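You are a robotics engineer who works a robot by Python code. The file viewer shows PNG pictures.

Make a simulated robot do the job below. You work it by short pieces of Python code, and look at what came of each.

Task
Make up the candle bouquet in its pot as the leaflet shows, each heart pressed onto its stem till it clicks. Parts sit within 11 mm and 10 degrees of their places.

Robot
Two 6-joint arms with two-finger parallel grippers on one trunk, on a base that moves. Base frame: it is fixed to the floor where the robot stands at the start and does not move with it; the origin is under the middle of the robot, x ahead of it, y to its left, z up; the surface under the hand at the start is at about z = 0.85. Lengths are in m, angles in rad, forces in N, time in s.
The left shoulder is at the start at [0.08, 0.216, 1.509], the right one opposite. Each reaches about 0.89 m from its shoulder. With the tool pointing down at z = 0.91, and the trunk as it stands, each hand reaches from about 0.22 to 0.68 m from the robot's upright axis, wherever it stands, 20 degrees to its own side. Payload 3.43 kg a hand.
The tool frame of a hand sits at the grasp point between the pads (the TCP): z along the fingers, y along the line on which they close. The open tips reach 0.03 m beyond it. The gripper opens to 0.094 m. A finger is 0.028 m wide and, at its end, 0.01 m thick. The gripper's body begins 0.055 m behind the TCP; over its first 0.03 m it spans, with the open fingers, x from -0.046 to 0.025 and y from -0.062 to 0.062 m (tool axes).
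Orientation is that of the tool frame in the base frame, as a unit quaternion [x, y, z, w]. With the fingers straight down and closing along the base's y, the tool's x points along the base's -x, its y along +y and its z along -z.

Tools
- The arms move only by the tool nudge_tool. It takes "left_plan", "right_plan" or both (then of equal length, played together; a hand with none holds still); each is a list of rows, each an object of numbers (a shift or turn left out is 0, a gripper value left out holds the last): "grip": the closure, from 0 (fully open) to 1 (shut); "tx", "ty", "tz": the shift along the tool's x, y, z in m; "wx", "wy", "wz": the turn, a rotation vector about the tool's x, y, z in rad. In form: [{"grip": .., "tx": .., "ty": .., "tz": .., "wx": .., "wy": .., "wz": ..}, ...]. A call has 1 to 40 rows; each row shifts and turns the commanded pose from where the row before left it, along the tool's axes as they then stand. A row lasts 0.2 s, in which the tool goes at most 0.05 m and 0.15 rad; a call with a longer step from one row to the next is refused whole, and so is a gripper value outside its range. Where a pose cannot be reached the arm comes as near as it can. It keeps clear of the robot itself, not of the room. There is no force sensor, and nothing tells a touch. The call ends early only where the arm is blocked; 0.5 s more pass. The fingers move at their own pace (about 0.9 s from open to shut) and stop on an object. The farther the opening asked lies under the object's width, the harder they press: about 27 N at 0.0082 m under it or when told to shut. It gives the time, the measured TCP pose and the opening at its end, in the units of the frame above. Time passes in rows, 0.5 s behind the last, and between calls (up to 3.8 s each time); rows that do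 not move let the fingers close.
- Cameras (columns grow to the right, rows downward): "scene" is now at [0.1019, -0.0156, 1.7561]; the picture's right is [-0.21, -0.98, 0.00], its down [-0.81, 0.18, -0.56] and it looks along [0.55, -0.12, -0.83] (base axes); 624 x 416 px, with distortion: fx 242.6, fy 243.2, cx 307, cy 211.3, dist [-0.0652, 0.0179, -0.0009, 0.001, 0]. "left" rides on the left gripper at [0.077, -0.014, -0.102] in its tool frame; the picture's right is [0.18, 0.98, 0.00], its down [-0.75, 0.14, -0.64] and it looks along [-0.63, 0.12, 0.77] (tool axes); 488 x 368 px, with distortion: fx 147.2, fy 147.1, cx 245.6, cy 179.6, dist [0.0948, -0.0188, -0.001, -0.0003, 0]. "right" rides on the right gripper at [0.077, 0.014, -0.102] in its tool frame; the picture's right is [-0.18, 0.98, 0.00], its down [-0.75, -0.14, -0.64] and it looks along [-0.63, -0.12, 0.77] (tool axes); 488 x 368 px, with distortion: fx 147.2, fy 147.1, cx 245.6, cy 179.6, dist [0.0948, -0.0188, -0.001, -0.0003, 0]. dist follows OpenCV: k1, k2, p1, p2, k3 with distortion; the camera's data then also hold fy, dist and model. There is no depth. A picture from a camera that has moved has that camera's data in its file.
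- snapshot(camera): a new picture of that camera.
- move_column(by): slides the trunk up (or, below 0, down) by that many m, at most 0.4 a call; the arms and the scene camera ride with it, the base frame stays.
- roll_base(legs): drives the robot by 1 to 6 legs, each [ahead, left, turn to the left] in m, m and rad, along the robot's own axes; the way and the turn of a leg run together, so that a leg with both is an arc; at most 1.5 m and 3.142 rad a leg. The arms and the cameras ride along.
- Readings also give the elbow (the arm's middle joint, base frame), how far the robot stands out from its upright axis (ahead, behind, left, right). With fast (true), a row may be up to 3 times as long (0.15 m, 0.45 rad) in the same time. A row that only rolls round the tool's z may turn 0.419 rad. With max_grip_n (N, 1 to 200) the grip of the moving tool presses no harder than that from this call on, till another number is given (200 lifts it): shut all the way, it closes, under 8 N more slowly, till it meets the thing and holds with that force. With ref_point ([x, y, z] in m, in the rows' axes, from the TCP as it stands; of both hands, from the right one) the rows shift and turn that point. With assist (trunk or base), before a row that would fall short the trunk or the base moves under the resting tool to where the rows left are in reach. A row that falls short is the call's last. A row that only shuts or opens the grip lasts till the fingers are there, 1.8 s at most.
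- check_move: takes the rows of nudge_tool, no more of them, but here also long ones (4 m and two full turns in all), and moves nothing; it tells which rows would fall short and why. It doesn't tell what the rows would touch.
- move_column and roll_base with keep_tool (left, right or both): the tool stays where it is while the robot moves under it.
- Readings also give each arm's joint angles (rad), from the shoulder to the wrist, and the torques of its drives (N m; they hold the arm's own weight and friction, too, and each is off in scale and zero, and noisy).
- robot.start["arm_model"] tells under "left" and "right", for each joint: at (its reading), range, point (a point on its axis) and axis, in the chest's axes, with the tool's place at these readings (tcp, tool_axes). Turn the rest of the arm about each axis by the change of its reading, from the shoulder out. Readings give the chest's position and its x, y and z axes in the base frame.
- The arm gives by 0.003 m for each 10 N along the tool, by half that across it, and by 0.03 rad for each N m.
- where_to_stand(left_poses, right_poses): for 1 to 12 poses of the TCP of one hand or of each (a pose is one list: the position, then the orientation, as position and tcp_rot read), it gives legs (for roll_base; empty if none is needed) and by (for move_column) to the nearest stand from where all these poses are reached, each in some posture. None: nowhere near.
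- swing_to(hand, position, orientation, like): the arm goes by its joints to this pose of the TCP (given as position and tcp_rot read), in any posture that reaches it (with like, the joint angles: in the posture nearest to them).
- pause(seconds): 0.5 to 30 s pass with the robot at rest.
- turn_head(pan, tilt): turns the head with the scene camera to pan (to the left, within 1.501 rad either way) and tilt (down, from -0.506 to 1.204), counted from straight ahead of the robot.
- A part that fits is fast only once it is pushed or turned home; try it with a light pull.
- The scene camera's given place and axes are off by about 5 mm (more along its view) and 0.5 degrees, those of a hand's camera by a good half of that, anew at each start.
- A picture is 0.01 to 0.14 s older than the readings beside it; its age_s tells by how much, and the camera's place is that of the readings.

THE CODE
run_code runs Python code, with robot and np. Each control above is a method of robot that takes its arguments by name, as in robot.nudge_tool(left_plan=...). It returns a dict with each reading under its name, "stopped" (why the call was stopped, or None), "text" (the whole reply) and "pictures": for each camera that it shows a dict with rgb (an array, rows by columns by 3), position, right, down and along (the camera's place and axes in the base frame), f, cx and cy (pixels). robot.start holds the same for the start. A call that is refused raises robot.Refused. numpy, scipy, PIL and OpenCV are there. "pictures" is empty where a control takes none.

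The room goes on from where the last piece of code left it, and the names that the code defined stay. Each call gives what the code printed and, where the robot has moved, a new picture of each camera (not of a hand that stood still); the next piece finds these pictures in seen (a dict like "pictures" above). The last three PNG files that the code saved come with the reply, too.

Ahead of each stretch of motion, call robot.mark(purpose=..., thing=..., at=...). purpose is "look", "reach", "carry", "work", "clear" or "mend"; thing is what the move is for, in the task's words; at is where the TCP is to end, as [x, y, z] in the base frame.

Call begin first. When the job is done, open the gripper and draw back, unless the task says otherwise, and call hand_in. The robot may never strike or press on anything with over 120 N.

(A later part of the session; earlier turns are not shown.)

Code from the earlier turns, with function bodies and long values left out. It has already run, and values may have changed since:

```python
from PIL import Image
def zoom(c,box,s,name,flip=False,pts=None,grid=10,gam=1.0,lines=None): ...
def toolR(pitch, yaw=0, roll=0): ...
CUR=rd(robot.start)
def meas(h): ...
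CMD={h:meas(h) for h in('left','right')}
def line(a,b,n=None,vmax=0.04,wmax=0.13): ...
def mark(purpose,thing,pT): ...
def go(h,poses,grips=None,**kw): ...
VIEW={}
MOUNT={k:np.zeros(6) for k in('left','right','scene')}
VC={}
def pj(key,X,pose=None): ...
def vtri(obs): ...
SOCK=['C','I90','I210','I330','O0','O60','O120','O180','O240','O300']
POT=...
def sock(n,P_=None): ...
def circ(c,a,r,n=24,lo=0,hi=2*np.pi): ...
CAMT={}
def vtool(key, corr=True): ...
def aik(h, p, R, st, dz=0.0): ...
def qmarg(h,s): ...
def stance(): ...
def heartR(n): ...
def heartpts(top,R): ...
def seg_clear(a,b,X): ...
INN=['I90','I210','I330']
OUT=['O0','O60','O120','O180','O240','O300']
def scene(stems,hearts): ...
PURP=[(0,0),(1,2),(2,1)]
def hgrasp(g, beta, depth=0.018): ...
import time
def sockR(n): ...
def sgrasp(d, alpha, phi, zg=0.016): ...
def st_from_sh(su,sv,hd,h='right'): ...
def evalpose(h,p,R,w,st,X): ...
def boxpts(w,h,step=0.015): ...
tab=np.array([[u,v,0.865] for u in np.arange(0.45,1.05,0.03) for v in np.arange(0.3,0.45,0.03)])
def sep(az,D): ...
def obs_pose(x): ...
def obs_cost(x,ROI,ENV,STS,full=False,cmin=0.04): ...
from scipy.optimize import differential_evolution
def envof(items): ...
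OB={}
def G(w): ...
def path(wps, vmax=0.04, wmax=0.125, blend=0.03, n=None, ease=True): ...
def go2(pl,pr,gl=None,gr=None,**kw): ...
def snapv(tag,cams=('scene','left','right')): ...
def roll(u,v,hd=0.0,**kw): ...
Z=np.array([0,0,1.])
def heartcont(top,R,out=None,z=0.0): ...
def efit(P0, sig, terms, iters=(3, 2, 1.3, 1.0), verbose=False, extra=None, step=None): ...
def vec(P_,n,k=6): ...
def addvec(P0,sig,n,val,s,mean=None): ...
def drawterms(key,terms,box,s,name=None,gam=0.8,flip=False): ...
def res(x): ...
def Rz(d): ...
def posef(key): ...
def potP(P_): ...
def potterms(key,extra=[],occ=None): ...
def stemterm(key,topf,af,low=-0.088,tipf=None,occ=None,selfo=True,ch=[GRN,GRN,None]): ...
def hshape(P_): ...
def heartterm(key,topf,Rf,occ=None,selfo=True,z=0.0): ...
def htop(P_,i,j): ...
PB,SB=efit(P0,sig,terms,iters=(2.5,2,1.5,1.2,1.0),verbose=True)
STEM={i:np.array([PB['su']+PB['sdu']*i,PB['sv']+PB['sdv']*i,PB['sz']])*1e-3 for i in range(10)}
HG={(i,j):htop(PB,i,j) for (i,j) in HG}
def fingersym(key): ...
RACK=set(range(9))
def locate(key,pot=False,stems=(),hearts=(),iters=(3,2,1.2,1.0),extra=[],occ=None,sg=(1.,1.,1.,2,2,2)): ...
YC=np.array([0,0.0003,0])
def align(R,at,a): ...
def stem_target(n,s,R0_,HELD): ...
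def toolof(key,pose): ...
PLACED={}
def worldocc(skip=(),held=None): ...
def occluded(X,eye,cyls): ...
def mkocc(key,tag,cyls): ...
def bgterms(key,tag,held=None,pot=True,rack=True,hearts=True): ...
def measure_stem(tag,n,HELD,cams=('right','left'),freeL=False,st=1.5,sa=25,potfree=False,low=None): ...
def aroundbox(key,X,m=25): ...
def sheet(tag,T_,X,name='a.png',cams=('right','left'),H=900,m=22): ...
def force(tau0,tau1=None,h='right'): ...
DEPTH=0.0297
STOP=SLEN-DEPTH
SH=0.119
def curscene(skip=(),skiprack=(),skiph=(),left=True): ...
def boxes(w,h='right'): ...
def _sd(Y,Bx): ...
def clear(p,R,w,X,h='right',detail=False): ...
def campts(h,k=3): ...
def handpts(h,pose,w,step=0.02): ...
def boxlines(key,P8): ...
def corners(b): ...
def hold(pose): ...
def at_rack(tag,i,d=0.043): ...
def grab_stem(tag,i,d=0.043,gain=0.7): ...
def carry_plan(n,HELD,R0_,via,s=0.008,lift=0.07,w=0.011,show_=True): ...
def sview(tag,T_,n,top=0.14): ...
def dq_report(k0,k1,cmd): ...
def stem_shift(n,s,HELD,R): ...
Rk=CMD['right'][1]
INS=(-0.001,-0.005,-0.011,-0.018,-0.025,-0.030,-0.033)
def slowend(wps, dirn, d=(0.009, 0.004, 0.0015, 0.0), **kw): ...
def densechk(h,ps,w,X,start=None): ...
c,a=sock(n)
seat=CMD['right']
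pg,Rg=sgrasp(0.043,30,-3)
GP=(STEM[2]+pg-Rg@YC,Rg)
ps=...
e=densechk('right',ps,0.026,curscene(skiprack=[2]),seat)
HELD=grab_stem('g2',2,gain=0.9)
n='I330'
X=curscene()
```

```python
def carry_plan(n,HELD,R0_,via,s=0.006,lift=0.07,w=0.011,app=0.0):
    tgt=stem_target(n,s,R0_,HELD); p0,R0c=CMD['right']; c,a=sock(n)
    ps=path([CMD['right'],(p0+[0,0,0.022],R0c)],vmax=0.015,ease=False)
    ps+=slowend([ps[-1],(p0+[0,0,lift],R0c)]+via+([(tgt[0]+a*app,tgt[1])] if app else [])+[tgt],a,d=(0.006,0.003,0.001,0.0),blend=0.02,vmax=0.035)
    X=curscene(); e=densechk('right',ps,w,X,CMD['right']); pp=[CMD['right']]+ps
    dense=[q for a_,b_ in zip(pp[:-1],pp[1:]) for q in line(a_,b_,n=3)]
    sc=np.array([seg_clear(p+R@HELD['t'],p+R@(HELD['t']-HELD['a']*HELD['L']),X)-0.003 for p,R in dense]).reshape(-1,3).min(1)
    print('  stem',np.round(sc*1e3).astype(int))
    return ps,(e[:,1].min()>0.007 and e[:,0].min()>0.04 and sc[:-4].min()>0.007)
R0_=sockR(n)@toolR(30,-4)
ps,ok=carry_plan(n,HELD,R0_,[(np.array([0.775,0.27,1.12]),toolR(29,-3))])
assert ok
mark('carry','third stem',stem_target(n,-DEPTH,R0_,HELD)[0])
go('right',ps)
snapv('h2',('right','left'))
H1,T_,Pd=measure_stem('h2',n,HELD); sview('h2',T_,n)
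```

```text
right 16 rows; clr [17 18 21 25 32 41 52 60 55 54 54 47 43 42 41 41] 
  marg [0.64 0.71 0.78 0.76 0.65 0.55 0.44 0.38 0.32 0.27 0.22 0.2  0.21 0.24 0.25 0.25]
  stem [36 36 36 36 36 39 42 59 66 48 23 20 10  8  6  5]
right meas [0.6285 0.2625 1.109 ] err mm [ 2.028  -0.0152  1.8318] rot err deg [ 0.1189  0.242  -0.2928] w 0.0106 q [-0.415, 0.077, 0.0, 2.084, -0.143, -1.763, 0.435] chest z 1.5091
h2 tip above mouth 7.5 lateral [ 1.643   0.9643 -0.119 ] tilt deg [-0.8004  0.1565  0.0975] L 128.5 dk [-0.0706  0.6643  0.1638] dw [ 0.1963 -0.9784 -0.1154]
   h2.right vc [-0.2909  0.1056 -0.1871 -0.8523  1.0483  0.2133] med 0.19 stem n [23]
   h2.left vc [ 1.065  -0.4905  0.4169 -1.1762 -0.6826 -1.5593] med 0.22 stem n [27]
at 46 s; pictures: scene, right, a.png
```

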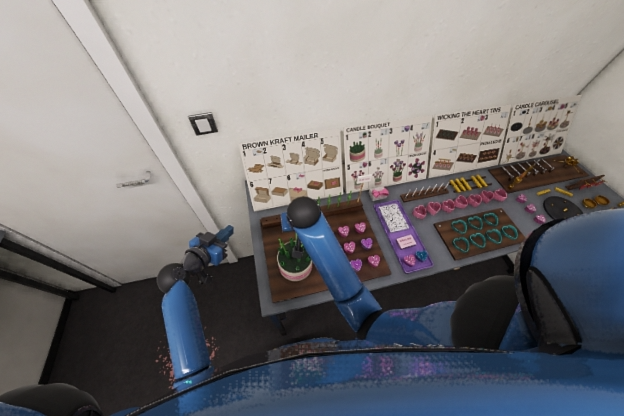

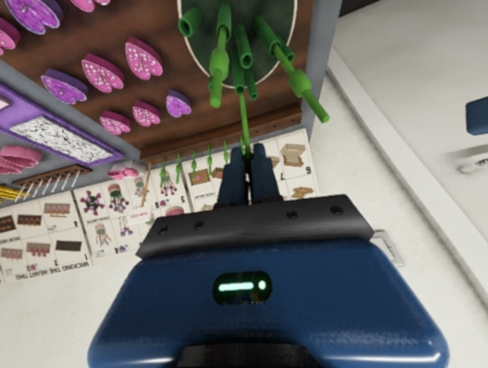

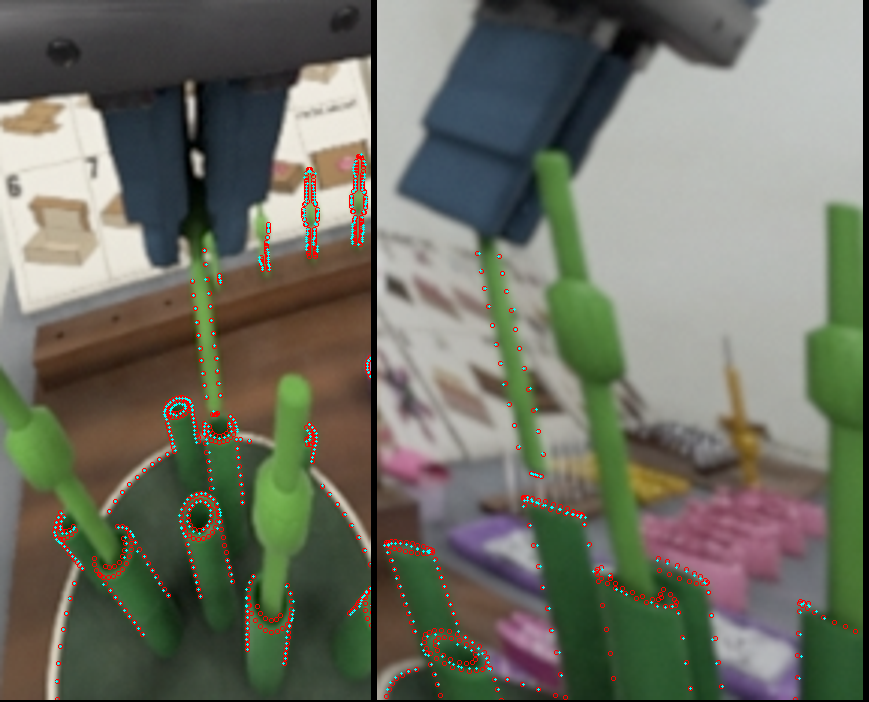

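```python
def tip_err(tag,n,H):
    p,R=vtool(tag+'.right'); c,a=sock(n); d=p+R@(H['t']-H['a']*H['L'])-c; s=d@a; return s,d-s*a
def line_up(tag,new,n,H,cams=('right','left'),s=0.0015,tilt=True):
    CMD['right']=vtool(tag+'.right'); R=CMD['right'][1]; s0,lat=tip_err(tag,n,H)
    if tilt: R=align(R,H['a'],sock(n)[1])
    go('right',[stem_shift(n,(s0+s)/2,H,R),stem_shift(n,s,H,R)])
    snapv(new,cams); H2,T_,Pd=measure_stem(new,n,H,cams=cams); return H2,T_
def slide_home(tag,new,n,H,cams=('right','left')):
    CMD['right']=vtool(tag+'.right'); R=CMD['right'][1]; tau0=np.array(CUR['right_joint torques'])
    go('right',[stem_shift(n,s,H,R) for s in INS]); print('F',force(tau0))
    snapv(new,cams); H2,T_,Pd=measure_stem(new,n,H,cams=cams,low=-0.093); return H2,T_
mark('work','third stem',stem_target(n,-DEPTH,R0_,H1)[0])
H1,T_=line_up('h2','i2',n,H1)
if np.linalg.norm(tip_err('i2',n,H1)[1])<0.0009:
    H1,T_=slide_home('i2','k2',n,H1); sview('k2',T_,n,0.11)
```

```text
right meas [0.6276 0.2612 1.1032] err mm [ 1.5172 -0.9001  0.3275] rot err deg [-0.1514 -0.1359 -0.0814] w 0.0106 q [-0.41, 0.07, 0.0, 2.075, -0.136, -1.754, 0.433] chest z 1.5091
i2 tip above mouth 2.8 lateral [ 0.6382 -0.6563 -0.1112] tilt deg [-0.3186  0.2973  0.0536] L 128.5 dk [-0.4444  0.1792 -0.9039] dw [ 0.1943  0.0001 -0.1099]
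   i2.right vc [-1.8919 -0.8191 -0.3913  0.812   1.7992  2.137 ] med 0.18 stem n [26]
   i2.left vc [ 1.1552 -0.5399  0.4338 -0.9593 -0.7069 -1.8744] med 0.23 stem n [23]
at 46 s; pictures: scene, right
```

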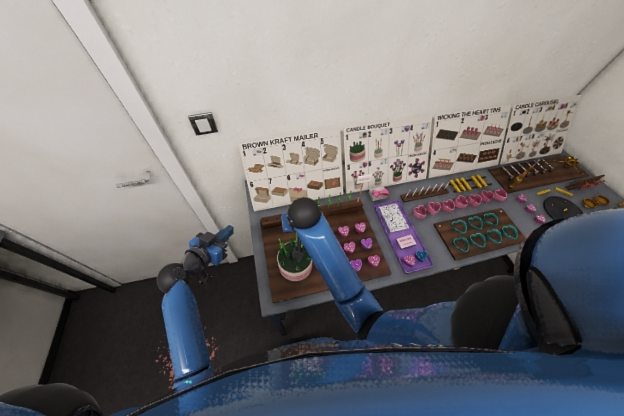

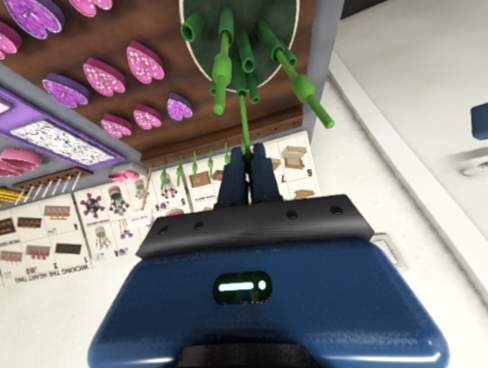

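```python
INS=(0.001,-0.002,-0.006,-0.012,-0.019,-0.026,-0.030,-0.033)
H1,T_=slide_home('i2','k2',n,H1); sview('k2',T_,n,0.11)
```

```text
right meas [0.6217 0.264  1.0712] err mm [-0.0323 -0.6576  3.5224] rot err deg [-0.1895 -0.2931  0.407 ] w 0.0106 q [-0.424, 0.021, 0.0, 2.019, -0.14, -1.648, 0.452] chest z 1.5082
F [ -5.5303   2.6584 -12.6862]
k2 tip above mouth -30.2 lateral [ 0.3728 -0.2103 -0.0541] tilt deg [-1.3996  0.6357  0.1933] L 128.5 dk [ 0.3875  0.1389 -0.2107] dw [ 0.1228 -0.9113 -0.0772]
   k2.right vc [-0.265   0.3678  1.2707  1.5491 -0.0812  1.1986] med 0.2 stem n [21]
   k2.left vc [ 0.3096 -0.7106  1.5844 -0.8181 -0.2387 -2.7149] med 0.24 stem n [18]
at 48 s; pictures: scene, right, a.png
```

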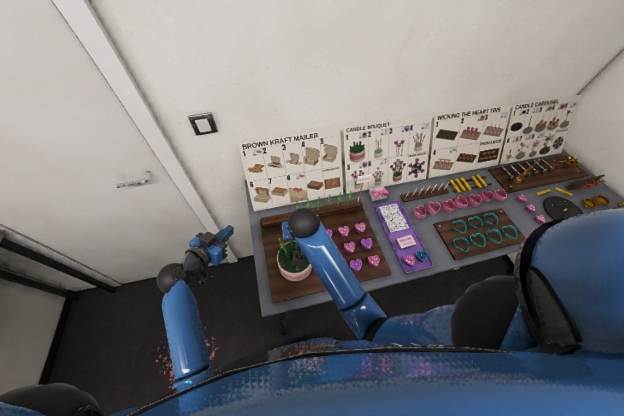

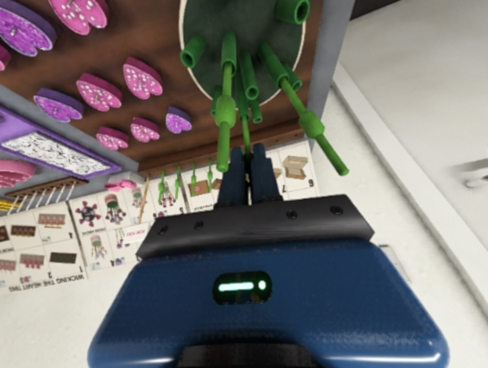

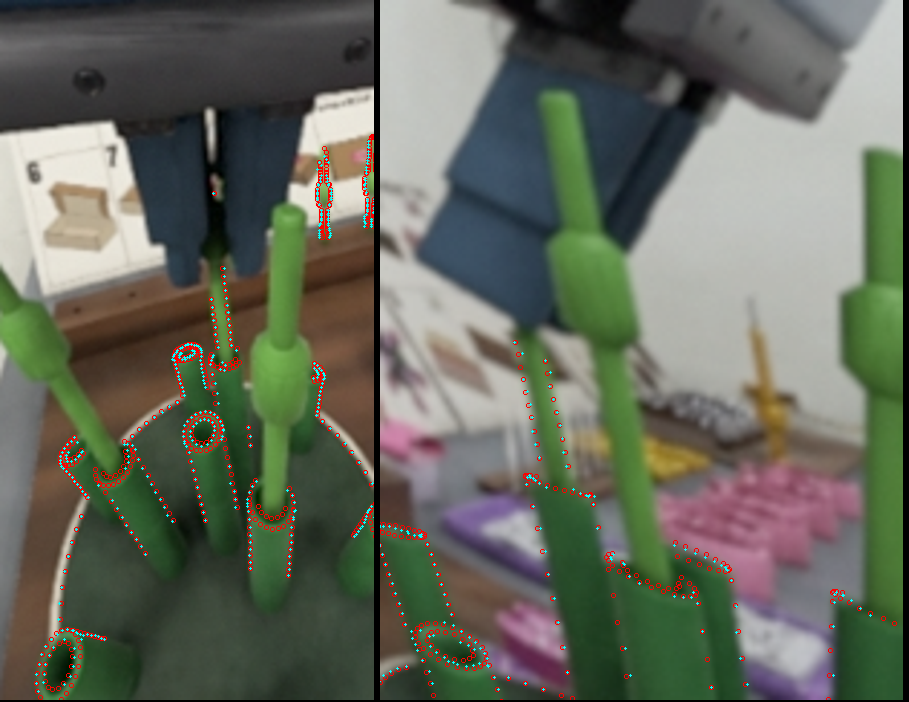

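```python
c,a=sock(n); PLACED[n]=(c+a*STOP,a)
def hpose(top,Rh,g,beta): 
    pg,Rg=hgrasp(g,beta); return top+Rh@pg,Rh@Rg
def hmarg_place(n,g,beta,st,hov=0.035):
    c,a=sock(n); p,R=hpose(c+a*SH,heartR(n),g,beta); return min(qmarg('right',aik('right',p+a*s,R,st)) for s in(-0.006,hov))
def hmarg_pick(ij,g,beta,st):
    p,R=hpose(HG[ij],np.eye(3),g,beta); return qmarg('right',aik('right',p,R,st))
import itertools
X=curscene(left=False)
PCL={(ij,g,b):clear(*hpose(HG[ij],np.eye(3),g,b),0.056,curscene(skiph=[ij],left=False)) for ij in PURP for g in(90,-90) for b in(-20,-10,0,10,20,25)}
print({k:round(v*1e3) for k,v in PCL.items() if k[2] in(0,20)})
out=[]
for su in np.arange(0.12,0.31,0.02):
    for sv in np.arange(-0.30,0.02,0.02):
        st=st_from_sh(su,sv,0); Mx={}
        for n_ in INN:
            pl_={(g,b):hmarg_place(n_,g,b,st) for g in(90,-90) for b in(0,10,20)}
            for ij in PURP:
                Mx[n_,ij]=max((round(float(min(pl_[g,b],hmarg_pick(ij,g,b,st))),2),g,b) for (g,b) in pl_ if PCL[ij,g,b]>0.008)
        best=max((min(Mx[n_,ij][0] for n_,ij in zip(INN,pm)),[(n_,ij,Mx[n_,ij]) for n_,ij in zip(INN,pm)]) for pm in itertools.permutations(PURP))
        out.append((best[0],round(su,2),round(sv,2),best[1]))
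out.sort(key=lambda x:-x[0])
for o in out[:14]: print(o[0],float(o[1]),float(o[2]),o[3])
```

```text
{((0, 0), 90, 0): 15, ((0, 0), 90, 20): 13, ((0, 0), -90, 0): 15, ((0, 0), -90, 20): 10, ((1, 2), 90, 0): 14, ((1, 2), 90, 20): 13, ((1, 2), -90, 0): 14, ((1, 2), -90, 20): 13, ((2, 1), 90, 0): 14, ((2, 1), 90, 20): 14, ((2, 1), -90, 0): 14, ((2, 1), -90, 20): 14}
0.19 0.28 -0.26 [('I90', (2, 1), (0.3, -90, 20)), ('I210', (0, 0), (0.23, 90, 20)), ('I330', (1, 2), (0.19, -90, 20))]
0.19 0.3 -0.28 [('I90', (2, 1), (0.25, -90, 20)), ('I210', (0, 0), (0.25, 90, 20)), ('I330', (1, 2), (0.19, -90, 10))]
0.17 0.26 -0.24 [('I90', (2, 1), (0.3, -90, 20)), ('I210', (0, 0), (0.2, 90, 20)), ('I330', (1, 2), (0.17, -90, 20))]
0.15 0.24 -0.22 [('I90', (2, 1), (0.31, -90, 20)), ('I210', (0, 0), (0.15, 90, 20)), ('I330', (1, 2), (0.16, 90, 10))]
0.15 0.28 -0.24 [('I90', (2, 1), (0.28, -90, 20)), ('I210', (1, 2), (0.25, 90, 20)), ('I330', (0, 0), (0.15, 90, 20))]
0.15 0.3 -0.26 [('I90', (2, 1), (0.28, -90, 20)), ('I210', (1, 2), (0.26, 90, 20)), ('I330', (0, 0), (0.15, 90, 20))]
0.14 0.26 -0.22 [('I90', (2, 1), (0.27, -90, 20)), ('I210', (1, 2), (0.25, 90, 20)), ('I330', (0, 0), (0.14, 90, 20))]
0.12 0.22 -0.18 [('I90', (2, 1), (0.23, -90, 20)), ('I210', (1, 2), (0.25, 90, 20)), ('I330', (0, 0), (0.12, 90, 20))]
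0.12 0.24 -0.2 [('I90', (2, 1), (0.25, -90, 20)), ('I210', (1, 2), (0.25, 90, 20)), ('I330', (0, 0), (0.12, 90, 20))]
0.11 0.3 -0.24 [('I90', (2, 1), (0.25, -90, 20)), ('I210', (1, 2), (0.23, 90, 20)), ('I330', (0, 0), (0.11, 90, 20))]
0.1 0.2 -0.16 [('I90', (2, 1), (0.22, -90, 20)), ('I210', (0, 0), (0.1, 90, 20)), ('I330', (1, 2), (0.11, -90, 20))]
0.1 0.22 -0.2 [('I90', (2, 1), (0.29, -90, 20)), ('I210', (0, 0), (0.1, 90, 20)), ('I330', (1, 2), (0.15, 90, 10))]
0.1 0.26 -0.26 [('I90', (2, 1), (0.22, -90, 20)), ('I210', (0, 0), (0.1, 90, 20)), ('I330', (1, 2), (0.15, -90, 20))]
0.09 0.28 -0.28 [('I90', (2, 1), (0.15, -90, 20)), ('I210', (0, 0), (0.13, 90, 20)), ('I330', (1, 2), (0.09, -90, 10))]
at 48 s; pictures: none, as the robot has not moved
```

```python
PINK=[ij for ij in HG if ij not in PURP]
FULL=scene(INN+OUT,INN)
def others(ij,taken): return np.concatenate([heartpts(HG[k],np.eye(3)) for k in PINK if k!=ij and k not in taken]+[FULL])
BS=(-10,0,10,20)
PCL2={(ij,g,b):clear(*hpose(HG[ij],np.eye(3),g,b),0.056,others(ij,[])) for ij in PINK for g in(90,-90) for b in BS}
PLC={}
for n_ in OUT:
    X=scene([m for m in INN+OUT if m!=n_],[m for m in INN+OUT if m!=n_])
    for g in(90,-90):
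        for b in BS: PLC[n_,g,b]=clear(*hpose(sock(n_)[0]+sock(n_)[1]*SH,heartR(n_),g,b),0.056,X)
print({k:round(v*1e3) for k,v in PLC.items() if k[2]==20})
from scipy.optimize import linear_sum_assignment
out=[]
for su in np.arange(0.10,0.31,0.02):
    for sv in np.arange(-0.26,0.12,0.02):
        st=st_from_sh(su,sv,0); Mx={}
        pk={(ij,g,b):hmarg_pick(ij,g,b,st) for (ij,g,b),v in PCL2.items() if v>0.008}
        for n_ in OUT:
            pl_={(g,b):hmarg_place(n_,g,b,st) for g in(90,-90) for b in BS if PLC[n_,g,b]>0.01}
            for ij in PINK: Mx[n_,ij]=max([(round(float(min(pl_[g,b],pk[ij,g,b])),2),g,b) for (g,b) in pl_ if (ij,g,b) in pk]+[(-1,0,0)])
        Cm=np.array([[np.exp(-15*Mx[n_,ij][0]) for ij in PINK] for n_ in OUT]); i_,j_=linear_sum_assignment(np.minimum(Cm,1e5))
        sol=[(OUT[i],PINK[j],Mx[OUT[i],PINK[j]]) for i,j in zip(i_,j_)]; out.append((min(s[2][0] for s in sol),round(su,2),round(sv,2),sol))
out.sort(key=lambda x:-x[0])
for o in out[:8]: print(o[0],float(o[1]),float(o[2]),o[3])
OUTP=out
```

```text
{('O0', 90, 20): 20, ('O0', -90, 20): 11, ('O60', 90, 20): 23, ('O60', -90, 20): 17, ('O120', 90, 20): 20, ('O120', -90, 20): 11, ('O180', 90, 20): 23, ('O180', -90, 20): 17, ('O240', 90, 20): 20, ('O240', -90, 20): 11, ('O300', 90, 20): 23, ('O300', -90, 20): 17}
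0.12 0.3 -0.18 [('O0', (0, 1), (0.18, -90, 20)), ('O60', (0, 2), (0.21, -90, 20)), ('O120', (2, 2), (0.15, -90, 20)), ('O180', (1, 0), (0.15, 90, 20)), ('O240', (1, 1), (0.38, 90, 20)), ('O300', (2, 0), (0.12, 90, 20))]
0.11 0.26 -0.16 [('O0', (0, 2), (0.22, -90, 20)), ('O60', (0, 1), (0.15, -90, 20)), ('O120', (2, 2), (0.15, -90, 20)), ('O180', (1, 0), (0.18, 90, 20)), ('O240', (1, 1), (0.41, 90, 20)), ('O300', (2, 0), (0.11, 90, 20))]
0.1 0.28 -0.18 [('O0', (0, 2), (0.23, -90, 20)), ('O60', (0, 1), (0.1, -90, 20)), ('O120', (2, 2), (0.18, -90, 20)), ('O180', (1, 0), (0.17, 90, 20)), ('O240', (1, 1), (0.42, 90, 20)), ('O300', (2, 0), (0.13, 90, 20))]
0.09 0.18 -0.1 [('O0', (2, 2), (0.23, -90, 20)), ('O60', (0, 2), (0.09, -90, 20)), ('O120', (1, 0), (0.12, 90, 0)), ('O180', (1, 1), (0.26, 90, 20)), ('O240', (2, 0), (0.43, 90, 20)), ('O300', (0, 1), (0.09, 90, 20))]
0.09 0.24 -0.14 [('O0', (0, 2), (0.22, -90, 20)), ('O60', (2, 2), (0.19, -90, 20)), ('O120', (0, 1), (0.13, -90, 20)), ('O180', (1, 0), (0.2, 90, 20)), ('O240', (1, 1), (0.41, 90, 20)), ('O300', (2, 0), (0.09, 90, 20))]
0.09 0.28 -0.16 [('O0', (0, 1), (0.17, -90, 20)), ('O60', (0, 2), (0.26, -90, 20)), ('O120', (2, 2), (0.13, -90, 20)), ('O180', (1, 0), (0.16, 90, 20)), ('O240', (1, 1), (0.37, 90, 20)), ('O300', (2, 0), (0.09, 90, 20))]
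0.08 0.2 -0.12 [('O0', (2, 2), (0.25, -90, 20)), ('O60', (0, 2), (0.08, -90, 20)), ('O120', (0, 1), (0.14, 90, 0)), ('O180', (1, 0), (0.24, 90, 20)), ('O240', (1, 1), (0.45, 90, 20)), ('O300', (2, 0), (0.1, 90, 20))]
0.08 0.22 -0.12 [('O0', (0, 2), (0.23, -90, 20)), ('O60', (2, 2), (0.21, -90, 20)), ('O120', (1, 0), (0.09, 90, 0)), ('O180', (0, 1), (0.21, 90, 20)), ('O240', (1, 1), (0.42, 90, 20)), ('O300', (2, 0), (0.08, 90, 20))]
at 48 s; pictures: none, as the robot has not moved
```

```python
print('shelf corner',vtri([('start.scene',(260,266.5)),('leaflet.scene',(210,318))]))
zoom(VIEW['g0.scene']['rgb'],(240,260,560,360),4.5,'a.png',gam=0.5,grid=20)
S2=st_from_sh(0.262,-0.242,22); S3=st_from_sh(0.268,-0.12,22); S4=st_from_sh(0.26,-0.16,22); print(S2,S3,S4)
BP=np.r_[boxpts(0.056,'right',0.03),campts('right',2)]
ROI2=np.array([sock(n)[0]+sock(n)[1]*s for n in SOCK for s in(-0.005,0.05,STOP,0.13)])
E2=np.r_[envof([('h','I90',-90,20),('h','I210',90,20),('h','O120',-90,20),('h','O120',90,0),('h','O60',-90,20),('h','O180',90,20),('s','O120',30,30),('s','O180',30,40),('s','O60',10,60)]),scene(INN+OUT,INN+OUT),tab]
E2=E2[E2[:,1]>0.27][::2]
_oc=obs_cost
def cost2(x,*a):
    c=_oc(x,*a)
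    if c<40:
        o=_oc(x,*a,True); c+=0.05*max(0,10-o['dmask'])
    return c
for azr in[(129,133),(141,145),(156,164)]:
    r=differential_evolution(cost2,[azr,(0.2,0.36),(1.03,1.08),(-60,60),(30,100),(-30,30)],args=(ROI2,E2,[S2,S3]),seed=1,maxiter=45,popsize=16,polish=False)
    OB[azr[0]]=r.x; print(r.x,_oc(r.x,ROI2,E2,[S2,S3],True),obs_pose(r.x)[1],'sep',sep(r.x[0],r.x[1]))
```

```text
shelf corner (array([0.538 , 0.402 , 0.4384]), array([ 0.1936,  0.224 , -0.2343, -0.1243]))
(np.float64(0.10743098363601308), np.float64(-0.07191784579130722), 22) (np.float64(0.11343098363601309), np.float64(0.050082154208692775), 22) (np.float64(0.10543098363601308), np.float64(0.010082154208692767), 22)
[132.0204   0.3143   1.0302 -11.6019  70.2853   2.7235] {'uv': array([100.0182, 115.207 ]), 'dmask': np.float64(11.399718284606934), 'm': np.float64(0.7239263714916431), 'c': np.float64(0.040030703308284635), 'sc': np.float64(1.08297031904583), 'sv': np.float64(0.8204679364518752)} [0.5087 0.5022 1.0689] sep 0.31810986974507793
[142.6769   0.3248   1.0669  -0.5434  66.3504   6.3321] {'uv': array([104.5055, 110.048 ]), 'dmask': np.float64(10.13396167755127), 'm': np.float64(0.536950676812777), 'c': np.float64(0.04080810643791598), 'sc': np.float64(1.0290215105170066), 'sv': np.float64(0.7969663074291564)} [0.4639 0.4843 1.0975] sep 0.040466390886896096
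[156.6552   0.3137   1.0309  10.246   71.0784   1.6467] {'uv': array([112.4107, 111.2111]), 'dmask': np.float64(10.855111122131348), 'm': np.float64(0.4969370597950866), 'c': np.float64(0.04105386430423038), 'sc': np.float64(1.020519782824679), 'sv': np.float64(0.8012333090595642)} [0.4269 0.4407 1.071 ] sep 0.46081717866436633
at 48 s; pictures: a.png
```

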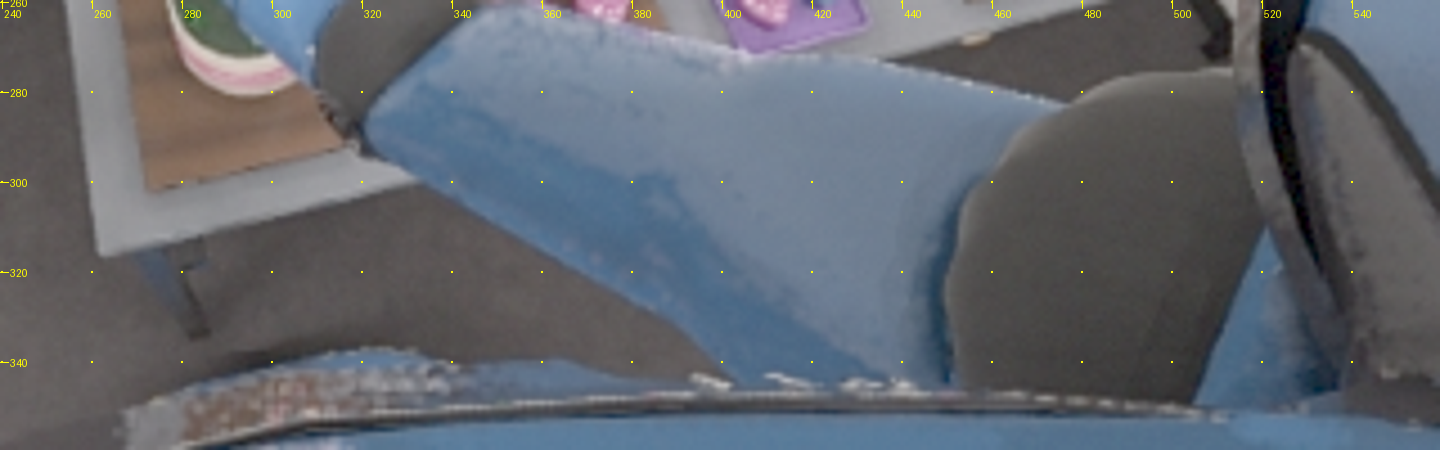

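```python
print([(az,round(float(sep(az,0.312)),1)) for az in range(124,146,1)])
xo=OB[129].copy(); best=max(range(126,139),key=lambda az:sep(az,0.312)); xo[3]+=best-xo[0]; xo[0]=best; print(xo,_oc(xo,ROI2,E2,[S2,S3,S4],True))
_,pL,RL=obs_pose(xo); OBSP=(pL,RL)
def rebase(pose,st_from,st_to):
    Rr=Rz(st_to[2]-st_from[2]); return np.array([st_to[0],st_to[1],0])+Rr@(pose[0]-[st_from[0],st_from[1],0]),Rr@pose[1]
def arc_stances(s0,s1,k=12):
    th=np.radians(s1[2]-s0[2]); d=(Rz(-s0[2])@[s1[0]-s0[0],s1[1]-s0[1],0])[:2]
    Vf=lambda t: np.eye(2) if abs(t)<1e-6 else np.array([[np.sin(t),-(1-np.cos(t))],[1-np.cos(t),np.sin(t)]])/t
    v=np.linalg.solve(Vf(th),d)
    return [(*(np.array(s0[:2])+Rz(s0[2])[:2,:2]@Vf(th*x)@v*x),s0[2]+np.degrees(th*x)) for x in np.linspace(0,1,k)]
st=stance(); seat=CMD['right']; c,a=sock('I330')
HP=hpose(HG[0,0],np.eye(3),90,20); print(HP[0])
HOV2=(HP[0]+[0,-0.02,0.13],HP[1])
preR=rebase(HOV2,S2,st); preL=rebase(OBSP,S2,st); print(preR[0],preL[0])
pr=path([seat,(seat[0]+a*0.078,seat[1]),(np.array([0.70,0.235,1.14]),toolR(25,25)),(np.array([0.745,0.215,1.10]),toolR(22,50)),preR],blend=0.015,vmax=0.035)
CMD['left']=meas('left')
pl=path([CMD['left'],preL],n=len(pr))
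X=curscene(left=False)
densechk('right',pr,0.03,X,seat); densechk('left',pl,0.0,X,CMD['left'])
for h,pre in(('right',preR),('left',preL)):
    print(h,[round(evalpose(h,*rebase(pre,st,s),0.06,s,X)[1]*1e3) for s in arc_stances(st,S2)])
```

```text
[(124, 1.4), (125, 1.0), (126, 0.5), (127, 0.1), (128, 0.4), (129, 0.8), (130, 0.9), (131, 0.6), (132, 0.4), (133, 0.1), (134, 0.2), (135, 0.4), (136, 0.2), (137, 0.1), (138, 0.3), (139, 0.6), (140, 0.8), (141, 0.7), (142, 0.2), (143, 0.3), (144, 0.7), (145, 0.7)]
[130.       0.3143   1.0302 -13.6223  70.2853   2.7235] {'uv': array([100.0282, 115.2073]), 'dmask': np.float64(8.382969856262207), 'm': np.float64(0.703444564661305), 'c': np.float64(0.038247544935227806), 'sc': np.float64(1.0826183845211064), 'sv': np.float64(0.820376407375562)}
[0.6825 0.1261 0.9035]
[0.7449 0.2795 1.0335] [0.7461 0.7118 1.0689]
right 14 rows; clr [ 9  9 11 15 22 33 44 54 59 63 61 42 34 30] 
  marg [0.31 0.21 0.13 0.15 0.17 0.2  0.22 0.24 0.25 0.26 0.28 0.31 0.36 0.4 ]
left 14 rows; clr [141 151 167 184 222 100 100 100 100 100 100 100 100 100] 
  marg [0.57 0.6  0.63 0.67 0.71 0.76 0.8  0.78 0.76 0.75 0.73 0.72 0.71 0.7 ]
right [30, 31, 30, 28, 25, 27, 39, 56, 66, 72, 76, 78]
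left [100, 100, 100, 100, 100, 100, 100, 100, 196, 178, 161, 146]
at 48 s; pictures: none, as the robot has not moved
```

```python
xo=OB[129].copy(); xo[3]+=124-xo[0]+1; xo[0]=124; xo[1]=0.317; print(_oc(xo,ROI2,E2,[S2,S3,S4],True))
_,pL,RL=obs_pose(xo); OBSP=(pL,RL)
HOV2=(HP[0]+[0,-0.025,0.15],HP[1]); preR=rebase(HOV2,S2,st); preL=rebase(OBSP,S2,st)
pr=path([seat,(seat[0]+a*0.078,seat[1]),(np.array([0.70,0.255,1.135]),toolR(25,25)),preR],blend=0.015,vmax=0.035)
pl=path([CMD['left'],preL],n=len(pr))
e=densechk('right',pr,0.026,X,seat)
for h,pre in(('right',preR),('left',preL)):
    print(h,[round(evalpose(h,*rebase(pre,st,s),0.06,s,X)[1]*1e3) for s in arc_stances(st,S2)])
assert e[:,1].min()>0.007 and e[:,0].min()>0.05
mark('clear','third stem',seat[0]+a*0.078)
go('right',[hold(seat)],[G(0.026)])
mark('reach','first purple heart',HP[0])
go2(pl,pr,gr=[None]*6+[G(0.060)]*(len(pr)-6))
snapv('t2',('right','left'))
roll(*S2)
snapv('s2')
```

```text
{'uv': array([ 94.2314, 114.3886]), 'dmask': np.float64(-8.209751440512207), 'm': np.float64(0.6391180745203662), 'c': np.float64(0.034071862136833816), 'sc': np.float64(1.1067186060726601), 'sv': np.float64(0.8296434431537776)}
right 14 rows; clr [ 7  7  9 15 23 34 44 50 50 42 33 27 27 31] 
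  marg [0.31 0.21 0.13 0.15 0.18 0.21 0.24 0.26 0.28 0.3  0.32 0.33 0.34 0.35]
right [34, 31, 31, 31, 33, 37, 49, 64, 74, 78, 82, 83]
left [100, 100, 100, 100, 100, 100, 100, 100, 213, 184, 166, 149]
Traceback (most recent call last):
  File "code63", line 10, in <module>
    assert e[:,1].min()>0.007 and e[:,0].min()>0.05
           ^^^^^^^^^^^^^^^^^^^^^^^^^^^^^^^^^^^^^^^^
AssertionError
at 48 s; pictures: none, as the robot has not moved
```

```python
def cost3(x,*a):
    c=_oc(x,*a,False,0.033)
    if c<40: c+=0.05*max(0,13-_oc(x,*a,True)['dmask'])
    return c
r=differential_evolution(cost3,[(123.9,124.1),(0.29,0.34),(1.03,1.05),(-30,0),(60,85),(-10,10)],args=(ROI2,E2,[S2,S3]),seed=1,maxiter=25,popsize=12,polish=False)
xo=r.x; print(xo,_oc(xo,ROI2,E2,[S2,S3,S4],True))
_,pL,RL=obs_pose(xo); OBSP=(pL,RL); preL=rebase(OBSP,S2,st); pl=path([CMD['left'],preL],n=len(pr))
el=densechk('left',pl,0.0,X,CMD['left']); assert el[:,0].min()>0.1 and e[:,1].min()>0.0055
mark('clear','third stem',seat[0]+a*0.078)
go('right',[hold(seat)],[G(0.026)])
mark('reach','first purple heart',HP[0])
go2(pl,pr,gr=[None]*6+[G(0.060)]*(len(pr)-6))
snapv('t2',('right','left'))
roll(*S2)
snapv('s2')
```

```text
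[123.9764   0.3168   1.031  -19.3649  72.6629   4.9936] {'uv': array([103.0536, 112.0593]), 'dmask': np.float64(13.080620765686035), 'm': np.float64(0.6433774770669771), 'c': np.float64(0.03350022937288642), 'sc': np.float64(1.0434910223005534), 'sv': np.float64(0.8353126953002826)}
left 14 rows; clr [141 151 168 186 224 100 100 100 100 100 100 100 100 100] 
  marg [0.57 0.6  0.64 0.69 0.74 0.8  0.77 0.75 0.72 0.7  0.68 0.66 0.65 0.64]
right meas [0.6201 0.2653 1.0668] err mm [-1.651   0.684  -0.8776] rot err deg [0.0982 0.1265 0.3889] w 0.0256 q [-0.424, 0.017, 0.0, 2.012, -0.134, -1.644, 0.454] chest z 1.509
left meas [0.7664 0.7111 1.0737] err mm [-1.0784  0.0742 -1.2467] rot err deg [-0.0122  0.4808  0.3148] w 0.0001 q [0.649, 0.389, 0.0, 1.138, 1.265, -1.367, -1.632] chest z 1.509
right meas [0.743  0.2766 1.0526] err mm [ 0.0525  1.69   -0.908 ] rot err deg [0.0223 0.3274 0.2001] w 0.0597 q [-0.194, 0.433, 0.0, 1.412, 0.293, -1.651, -0.944] chest z 1.509
t 55.8 stance [ 0.1147 -0.0694 23.063 ] [0.5297 0.5218 1.0726] [0.6849 0.1134 1.0515] [0.645, 0.41, 0.573, 0.381]
at 56 s; pictures: scene, right, left
```

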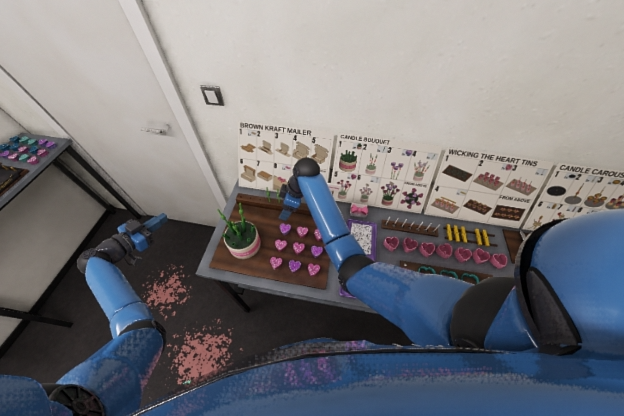

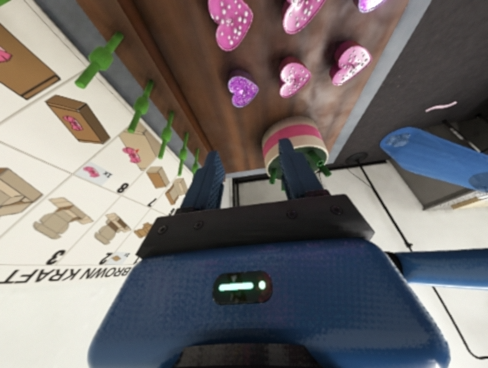

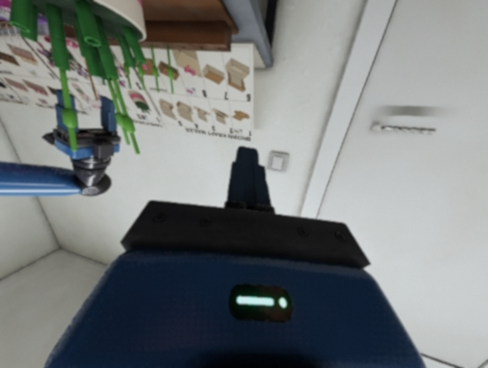

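```python
def state_at(rack,placed):
    global RACK,PLACED
    RACK=set(rack); PLACED={n:(sock(n)[0]+sock(n)[1]*STOP,sock(n)[1]) for n in placed}
P0={};sig={}
for h in('left','right'): addvec(P0,sig,'m'+h,MOUNT[h],[2.5,2.5,3.5,5,5,5],np.zeros(6))
VS={'start.left':(range(9),[]),'half.left':(range(9),[]),'square.left':(range(9),[]),'start.right':(range(9),[]),'pre0.right':(range(9),[]),'s1.right':(range(9),[]),
    'h0.right':(range(1,9),[]),'h0.left':(range(1,9),[]),'h1.right':(range(2,9),['I90']),'g1.right':(range(1,9),['I90']),'h2.right':(range(3,9),['I90','I210']),'t2.right':(range(3,9),INN),'t2.left':(range(3,9),INN),'s2.right':(range(3,9),INN),'s2.left':(range(3,9),INN)}
for k in('t2.right','s2.right','t2.left','s2.left'):
    state_at(*VS[k]); Pq={};sq={}; addvec(Pq,sq,k,np.zeros(6),[1.5,1.5,1.5,3,3,3]); Tq=bgterms(k,k.split('.')[0]); Pq,_=efit(Pq,sq,Tq,iters=(3.5,2,1.3)); VC[k]=vec(Pq,k); print(k,VC[k]*1e3)
for k in VS: addvec(P0,sig,k,VC.get(k,np.zeros(6)),[.7,.7,.7,1.5,1.5,1.5],np.zeros(6))
for k in('u','v','zc','ri','zi','ro','zo','rt','rh','rp','zp'): P0['p_'+k]=POT[k]*1e3; sig['p_'+k]=5
for k in('yaw','ti','to'): P0['p_'+k]=POT[k]; sig['p_'+k]=3
for k in('su','sv','sdu','sdv','sz','hu','hv','hdu','hdv','hyaw','hz'): P0[k]=PB[k]; sig[k]=5
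terms=[]
for k,(rk,pl_) in VS.items():
    state_at(rk,pl_); tag=k.split('.')[0]; held=[]
    if tag in('h0','h1','h2'):
        c,a=sock({'h0':'I90','h1':'I210','h2':'I330'}[tag]); held=[(c,a,0.007,0.0,0.15)]
    cy=worldocc(held=held); potcy=[(*sock(n),0.0075,-0.07,0.001) for n in SOCK]+[(np.array([POT['u'],POT['v'],POT['zp']]),Z,0.066,-0.08,0.001)]
    tg=tag if tag in('h0','s2','t2') else 'none'
    if k not in('start.right','pre0.right','s1.right','g1.right'): terms+=potterms(k,[],mkocc(k,tg,cy))
    for i in rk:
        if k=='g1.right' and i==1: continue
        oth=[(STEM[j],Z,0.007,-0.093,0.001) for j in rk if j!=i]
        terms.append(stemterm(k,lambda P_,i=i:np.array([P_['su']+P_['sdu']*i,P_['sv']+P_['sdv']*i,P_['sz']])*1e-3,lambda P_:Z,occ=mkocc(k,tg,cy+potcy+oth),ch=None))
    if k not in('h0.left','s2.left','t2.left','g1.right'):
        for (i,j) in HG: terms.append(heartterm(k,lambda P_,i=i,j=j:htop(P_,i,j),lambda P_:Rz(P_['hyaw']),occ=mkocc(k,tg,cy+potcy)))
state_at(range(3,9),INN)
t0=time.time(); PB2,SB=efit(P0,sig,terms,iters=(1.5,1.1),verbose=True); print(time.time()-t0)
print({k:(round(float(v),2),round(float(SB[k]),2)) for k,v in PB2.items() if '.' not in k})
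for k in VS: print(k,vec(PB2,k)*1e3,np.median(np.abs(np.concatenate([t['r'] for t in terms if t['key']==k]))).round(2))
for h in('left','right'): print(h,'mount shift in tool axes',CAMT[h][1]@vec(PB2,'m'+h)[:3]*1e3,'turn',CAMT[h][1]@vec(PB2,'m'+h)[3:]*1e3)
zoom(VIEW['s2.right']['rgb'],(190,0,400,130),7,'a.png',gam=0.6,flip=True,grid=0);
zoom(VIEW['s2.left']['rgb'],(0,0,200,210),5,'b.png',gam=0.7,flip=True,grid=0);
```

```text
t2.right [-1.5547  1.3732  0.0558  3.6488  0.6237  2.4111]
s2.right [ 0.2411 -0.1675 -0.118  -3.1236  0.006   1.2485]
t2.left [-0.4011 -0.3343 -0.5978  0.2164 -1.0477 -1.3686]
s2.left [ 2.3749 -0.8411  1.6289  1.084  -2.9479 -2.9915]
it 0 n 10370 med 0.21617127036907974
it 1 n 10190 med 0.20169624546221837
54.15489649772644
{'mleft0': (1.11, 0.54), 'mleft1': (-0.66, 0.61), 'mleft2': (-2.84, 0.51), 'mleft3': (0.62, 0.9), 'mleft4': (1.26, 1.06), 'mleft5': (0.8, 0.84), 'mright0': (-1.75, 0.47), 'mright1': (0.29, 0.59), 'mright2': (-5.58, 0.43), 'mright3': (-4.64, 0.72), 'mright4': (-4.24, 0.95), 'mright5': (2.52, 0.7), 'p_u': (596.5, 0.34), 'p_v': (283.19, 0.46), 'p_zc': (1001.72, 0.6), 'p_ri': (28.24, 0.09), 'p_zi': (1001.47, 0.59), 'p_ro': (56.12, 0.08), 'p_zo': (975.34, 0.57), 'p_rt': (6.0, 0.02), 'p_rh': (3.96, 0.05), 'p_rp': (60.28, 0.06), 'p_zp': (941.38, 0.56), 'p_yaw': (0.18, 0.07), 'p_ti': (7.08, 0.2), 'p_to': (16.84, 0.36), 'su': (801.54, 0.38), 'sv': (363.21, 0.49), 'sdu': (0.15, 0.04), 'sdv': (-44.46, 0.03), 'sz': (990.18, 0.58), 'hu': (682.34, 0.36), 'hv': (133.27, 0.45), 'hdu': (75.08, 0.06), 'hdv': (72.01, 0.06), 'hyaw': (0.2, 0.06), 'hz': (893.19, 0.58)}
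start.left [ 0.7111  0.0207 -0.6673  1.5359 -0.8484 -0.5424] 0.21
half.left [-0.7396  0.0705 -0.686   0.3451  1.2402  0.6488] 0.29
square.left [-0.4272  0.279   1.1365 -1.4855  0.5553  0.4763] 0.28
start.right [-0.1968  0.5503  0.4694 -0.1529 -1.161  -1.5338] 0.1
pre0.right [-0.0209 -0.4739 -0.3058 -0.1433 -0.5938  1.0412] 0.19
s1.right [ 0.754  -0.4042 -0.0647  0.3276  0.9478 -1.3451] 0.2
h0.right [-1.0488 -0.1758  0.0805 -0.0664 -0.1354 -0.4642] 0.2
h0.left [-0.2756 -0.1821 -0.9698 -0.7358  0.7024  0.5759] 0.21
h1.right [ 0.5175  0.5625 -0.5883 -0.8371 -0.765   1.1611] 0.19
g1.right [-0.4869 -0.6196  1.0777  1.6593  0.5343  1.0438] 0.2
h2.right [ 0.0542 -0.1612 -0.9543 -0.5323  0.7128 -0.8154] 0.19
t2.right [-0.3995  0.7972 -0.1322  1.0247  0.0236  0.7563] 0.29
t2.left [-0.1092 -0.1352 -0.2844  0.1609 -1.3535 -1.0682] 0.26
s2.right [ 0.6896 -0.0526  0.1946 -1.6973  0.055   0.3829] 0.29
s2.left [ 0.9272 -0.1048  1.3574  0.2355 -0.1822 -0.0182] 0.29
left mount shift in tool axes [ 2.4958  0.6598 -1.7508] turn [-1.3452  0.885  -0.1982]
right mount shift in tool axes [ 3.6241 -1.1039 -4.4652] turn [ 2.4631 -4.2603  4.6534]
at 56 s; pictures: a.png, b.png
```

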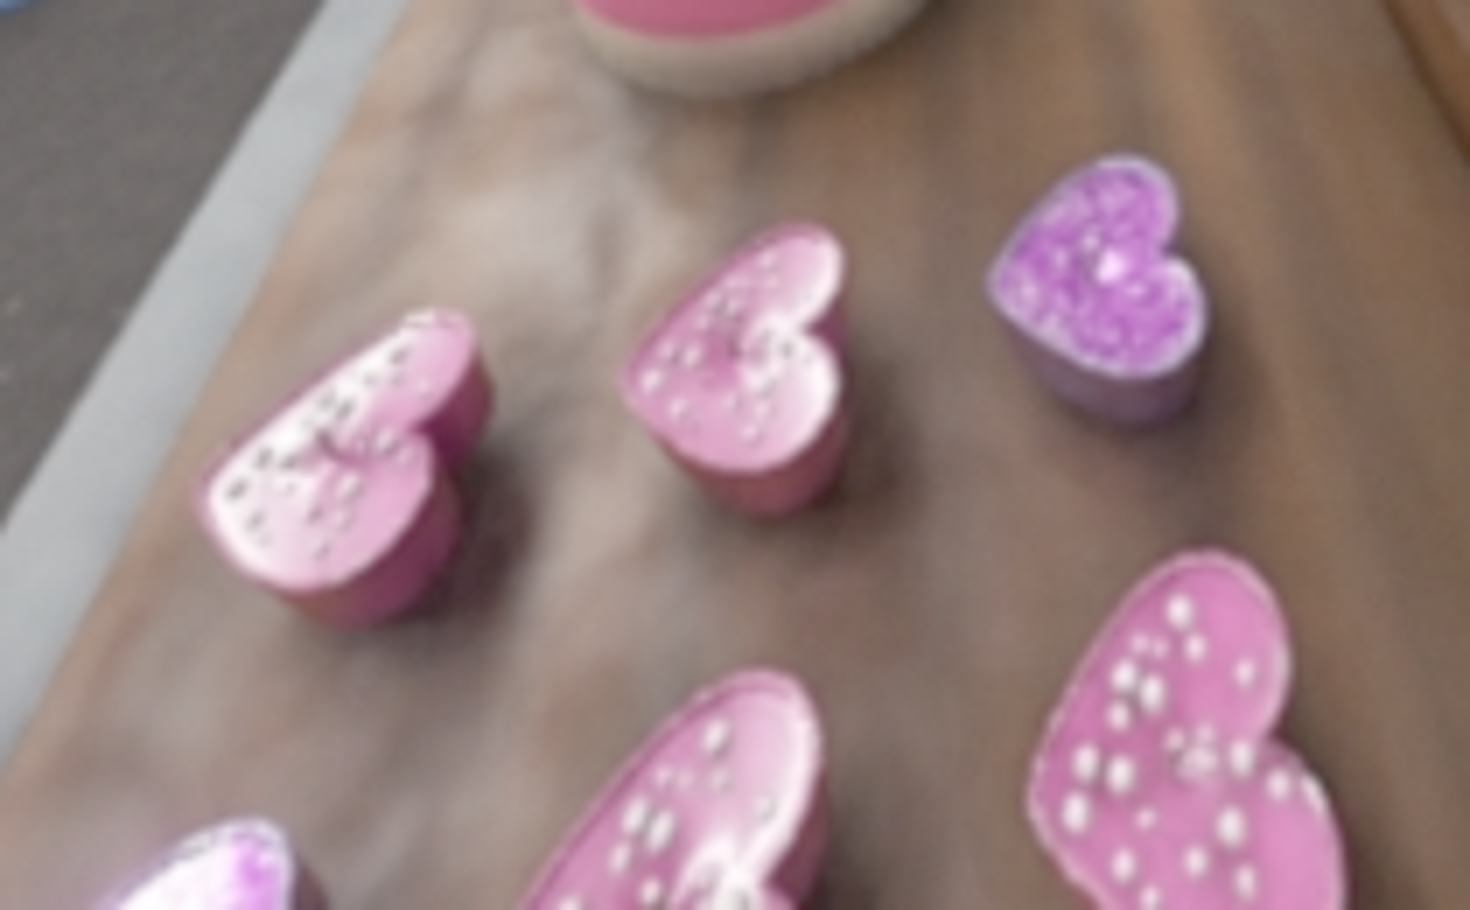

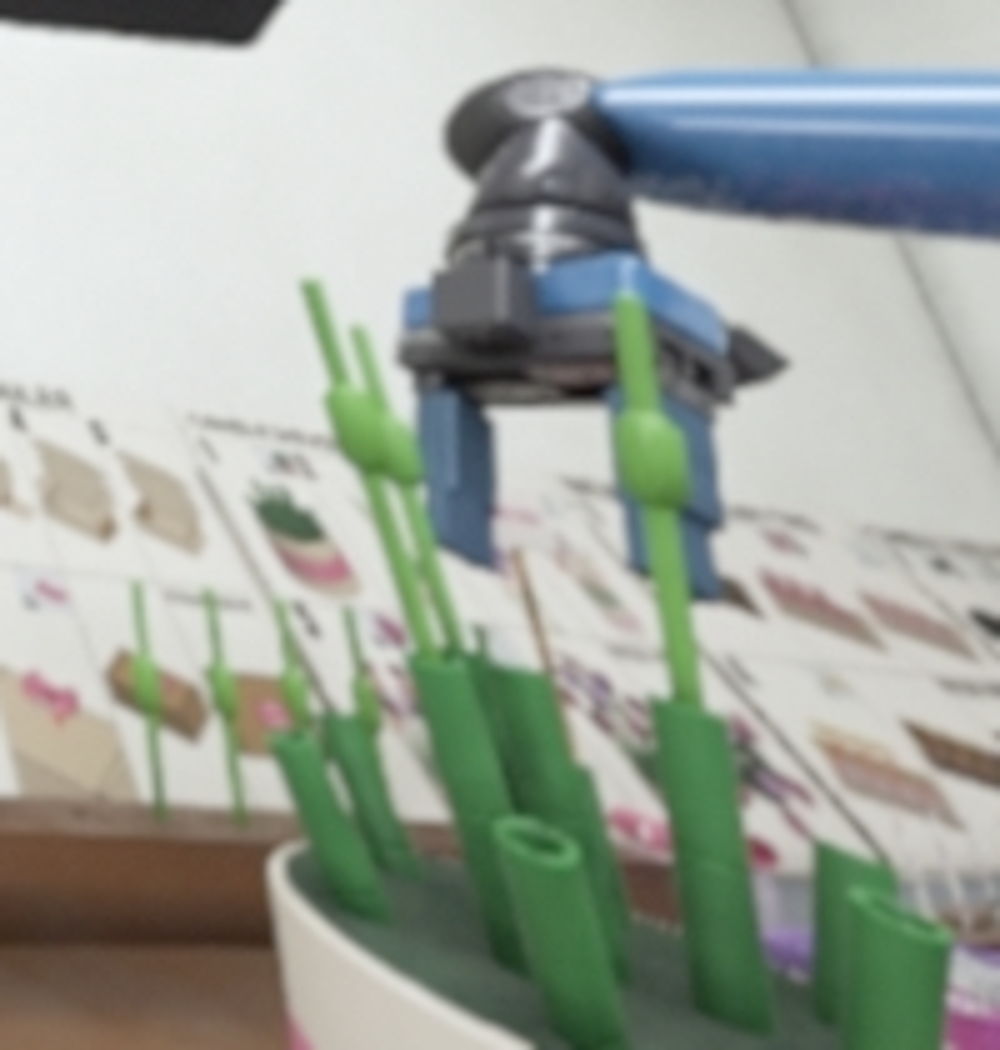

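```python
for h in('left','right'): MOUNT[h]=vec(PB2,'m'+h)
for k in VS: VC[k]=vec(PB2,k)
POT.update(potP(PB2)); POT.update(ti=7.0,to=17.0); PC=np.array([POT['u'],POT['v'],0])
STEM={i:np.array([PB2['su']+PB2['sdu']*i,PB2['sv']+PB2['sdv']*i,PB2['sz']])*1e-3 for i in range(10)}
HG={(i,j):htop(PB2,i,j) for (i,j) in HG}; state_at(range(3,9),INN)
for k in['start.right','leaflet.right','pre0.right','s1.right','s2.right']: print(k,np.array(fingersym(k)).ravel())
ims=[]
for k,ij in(('start.right',(2,1)),('s2.right',(2,0))):
    X=np.concatenate([heartcont(HG[ij],np.eye(3),z=z)[0] for z in(0,-0.020)]); b=aroundbox(k,X,8)
    im=zoom(VIEW[k]['rgb'],b,700/(b[2]-b[0]),'a.png',gam=0.55,pts=pj(k,X),grid=0,flip=True); ims.append(np.pad(np.array(im),((0,800-im.height),(0,0),(0,0))))
Image.fromarray(np.hstack(ims)).save('a.png')
k='s2.right'; X=np.concatenate([circ(PC+[0,0,z],Z,0.063,60)[0] for z in(0.862,0.867)])
zoom(VIEW[k]['rgb'],(250,105,340,180),12,'b.png',gam=0.7,pts=pj(k,X),grid=0,flip=True)
print('board corner',vtri([('half.left',(327.5,35)),('start.left',(228,91.5))]))
```

```text
start.right [-0.22 15.46 -0.24 10.71]
leaflet.right [-0.17 15.45 -0.15 10.67]
pre0.right [ 0.24 14.93  0.1  10.42]
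s1.right [ 0.22 14.96  0.11 10.42]
s2.right [-0.06 15.23  0.11 10.36]
board corner (array([0.4766, 0.3906, 0.8586]), array([-0.2996, -0.4383,  0.1826,  0.5908]))
at 56 s; pictures: a.png, b.png
```

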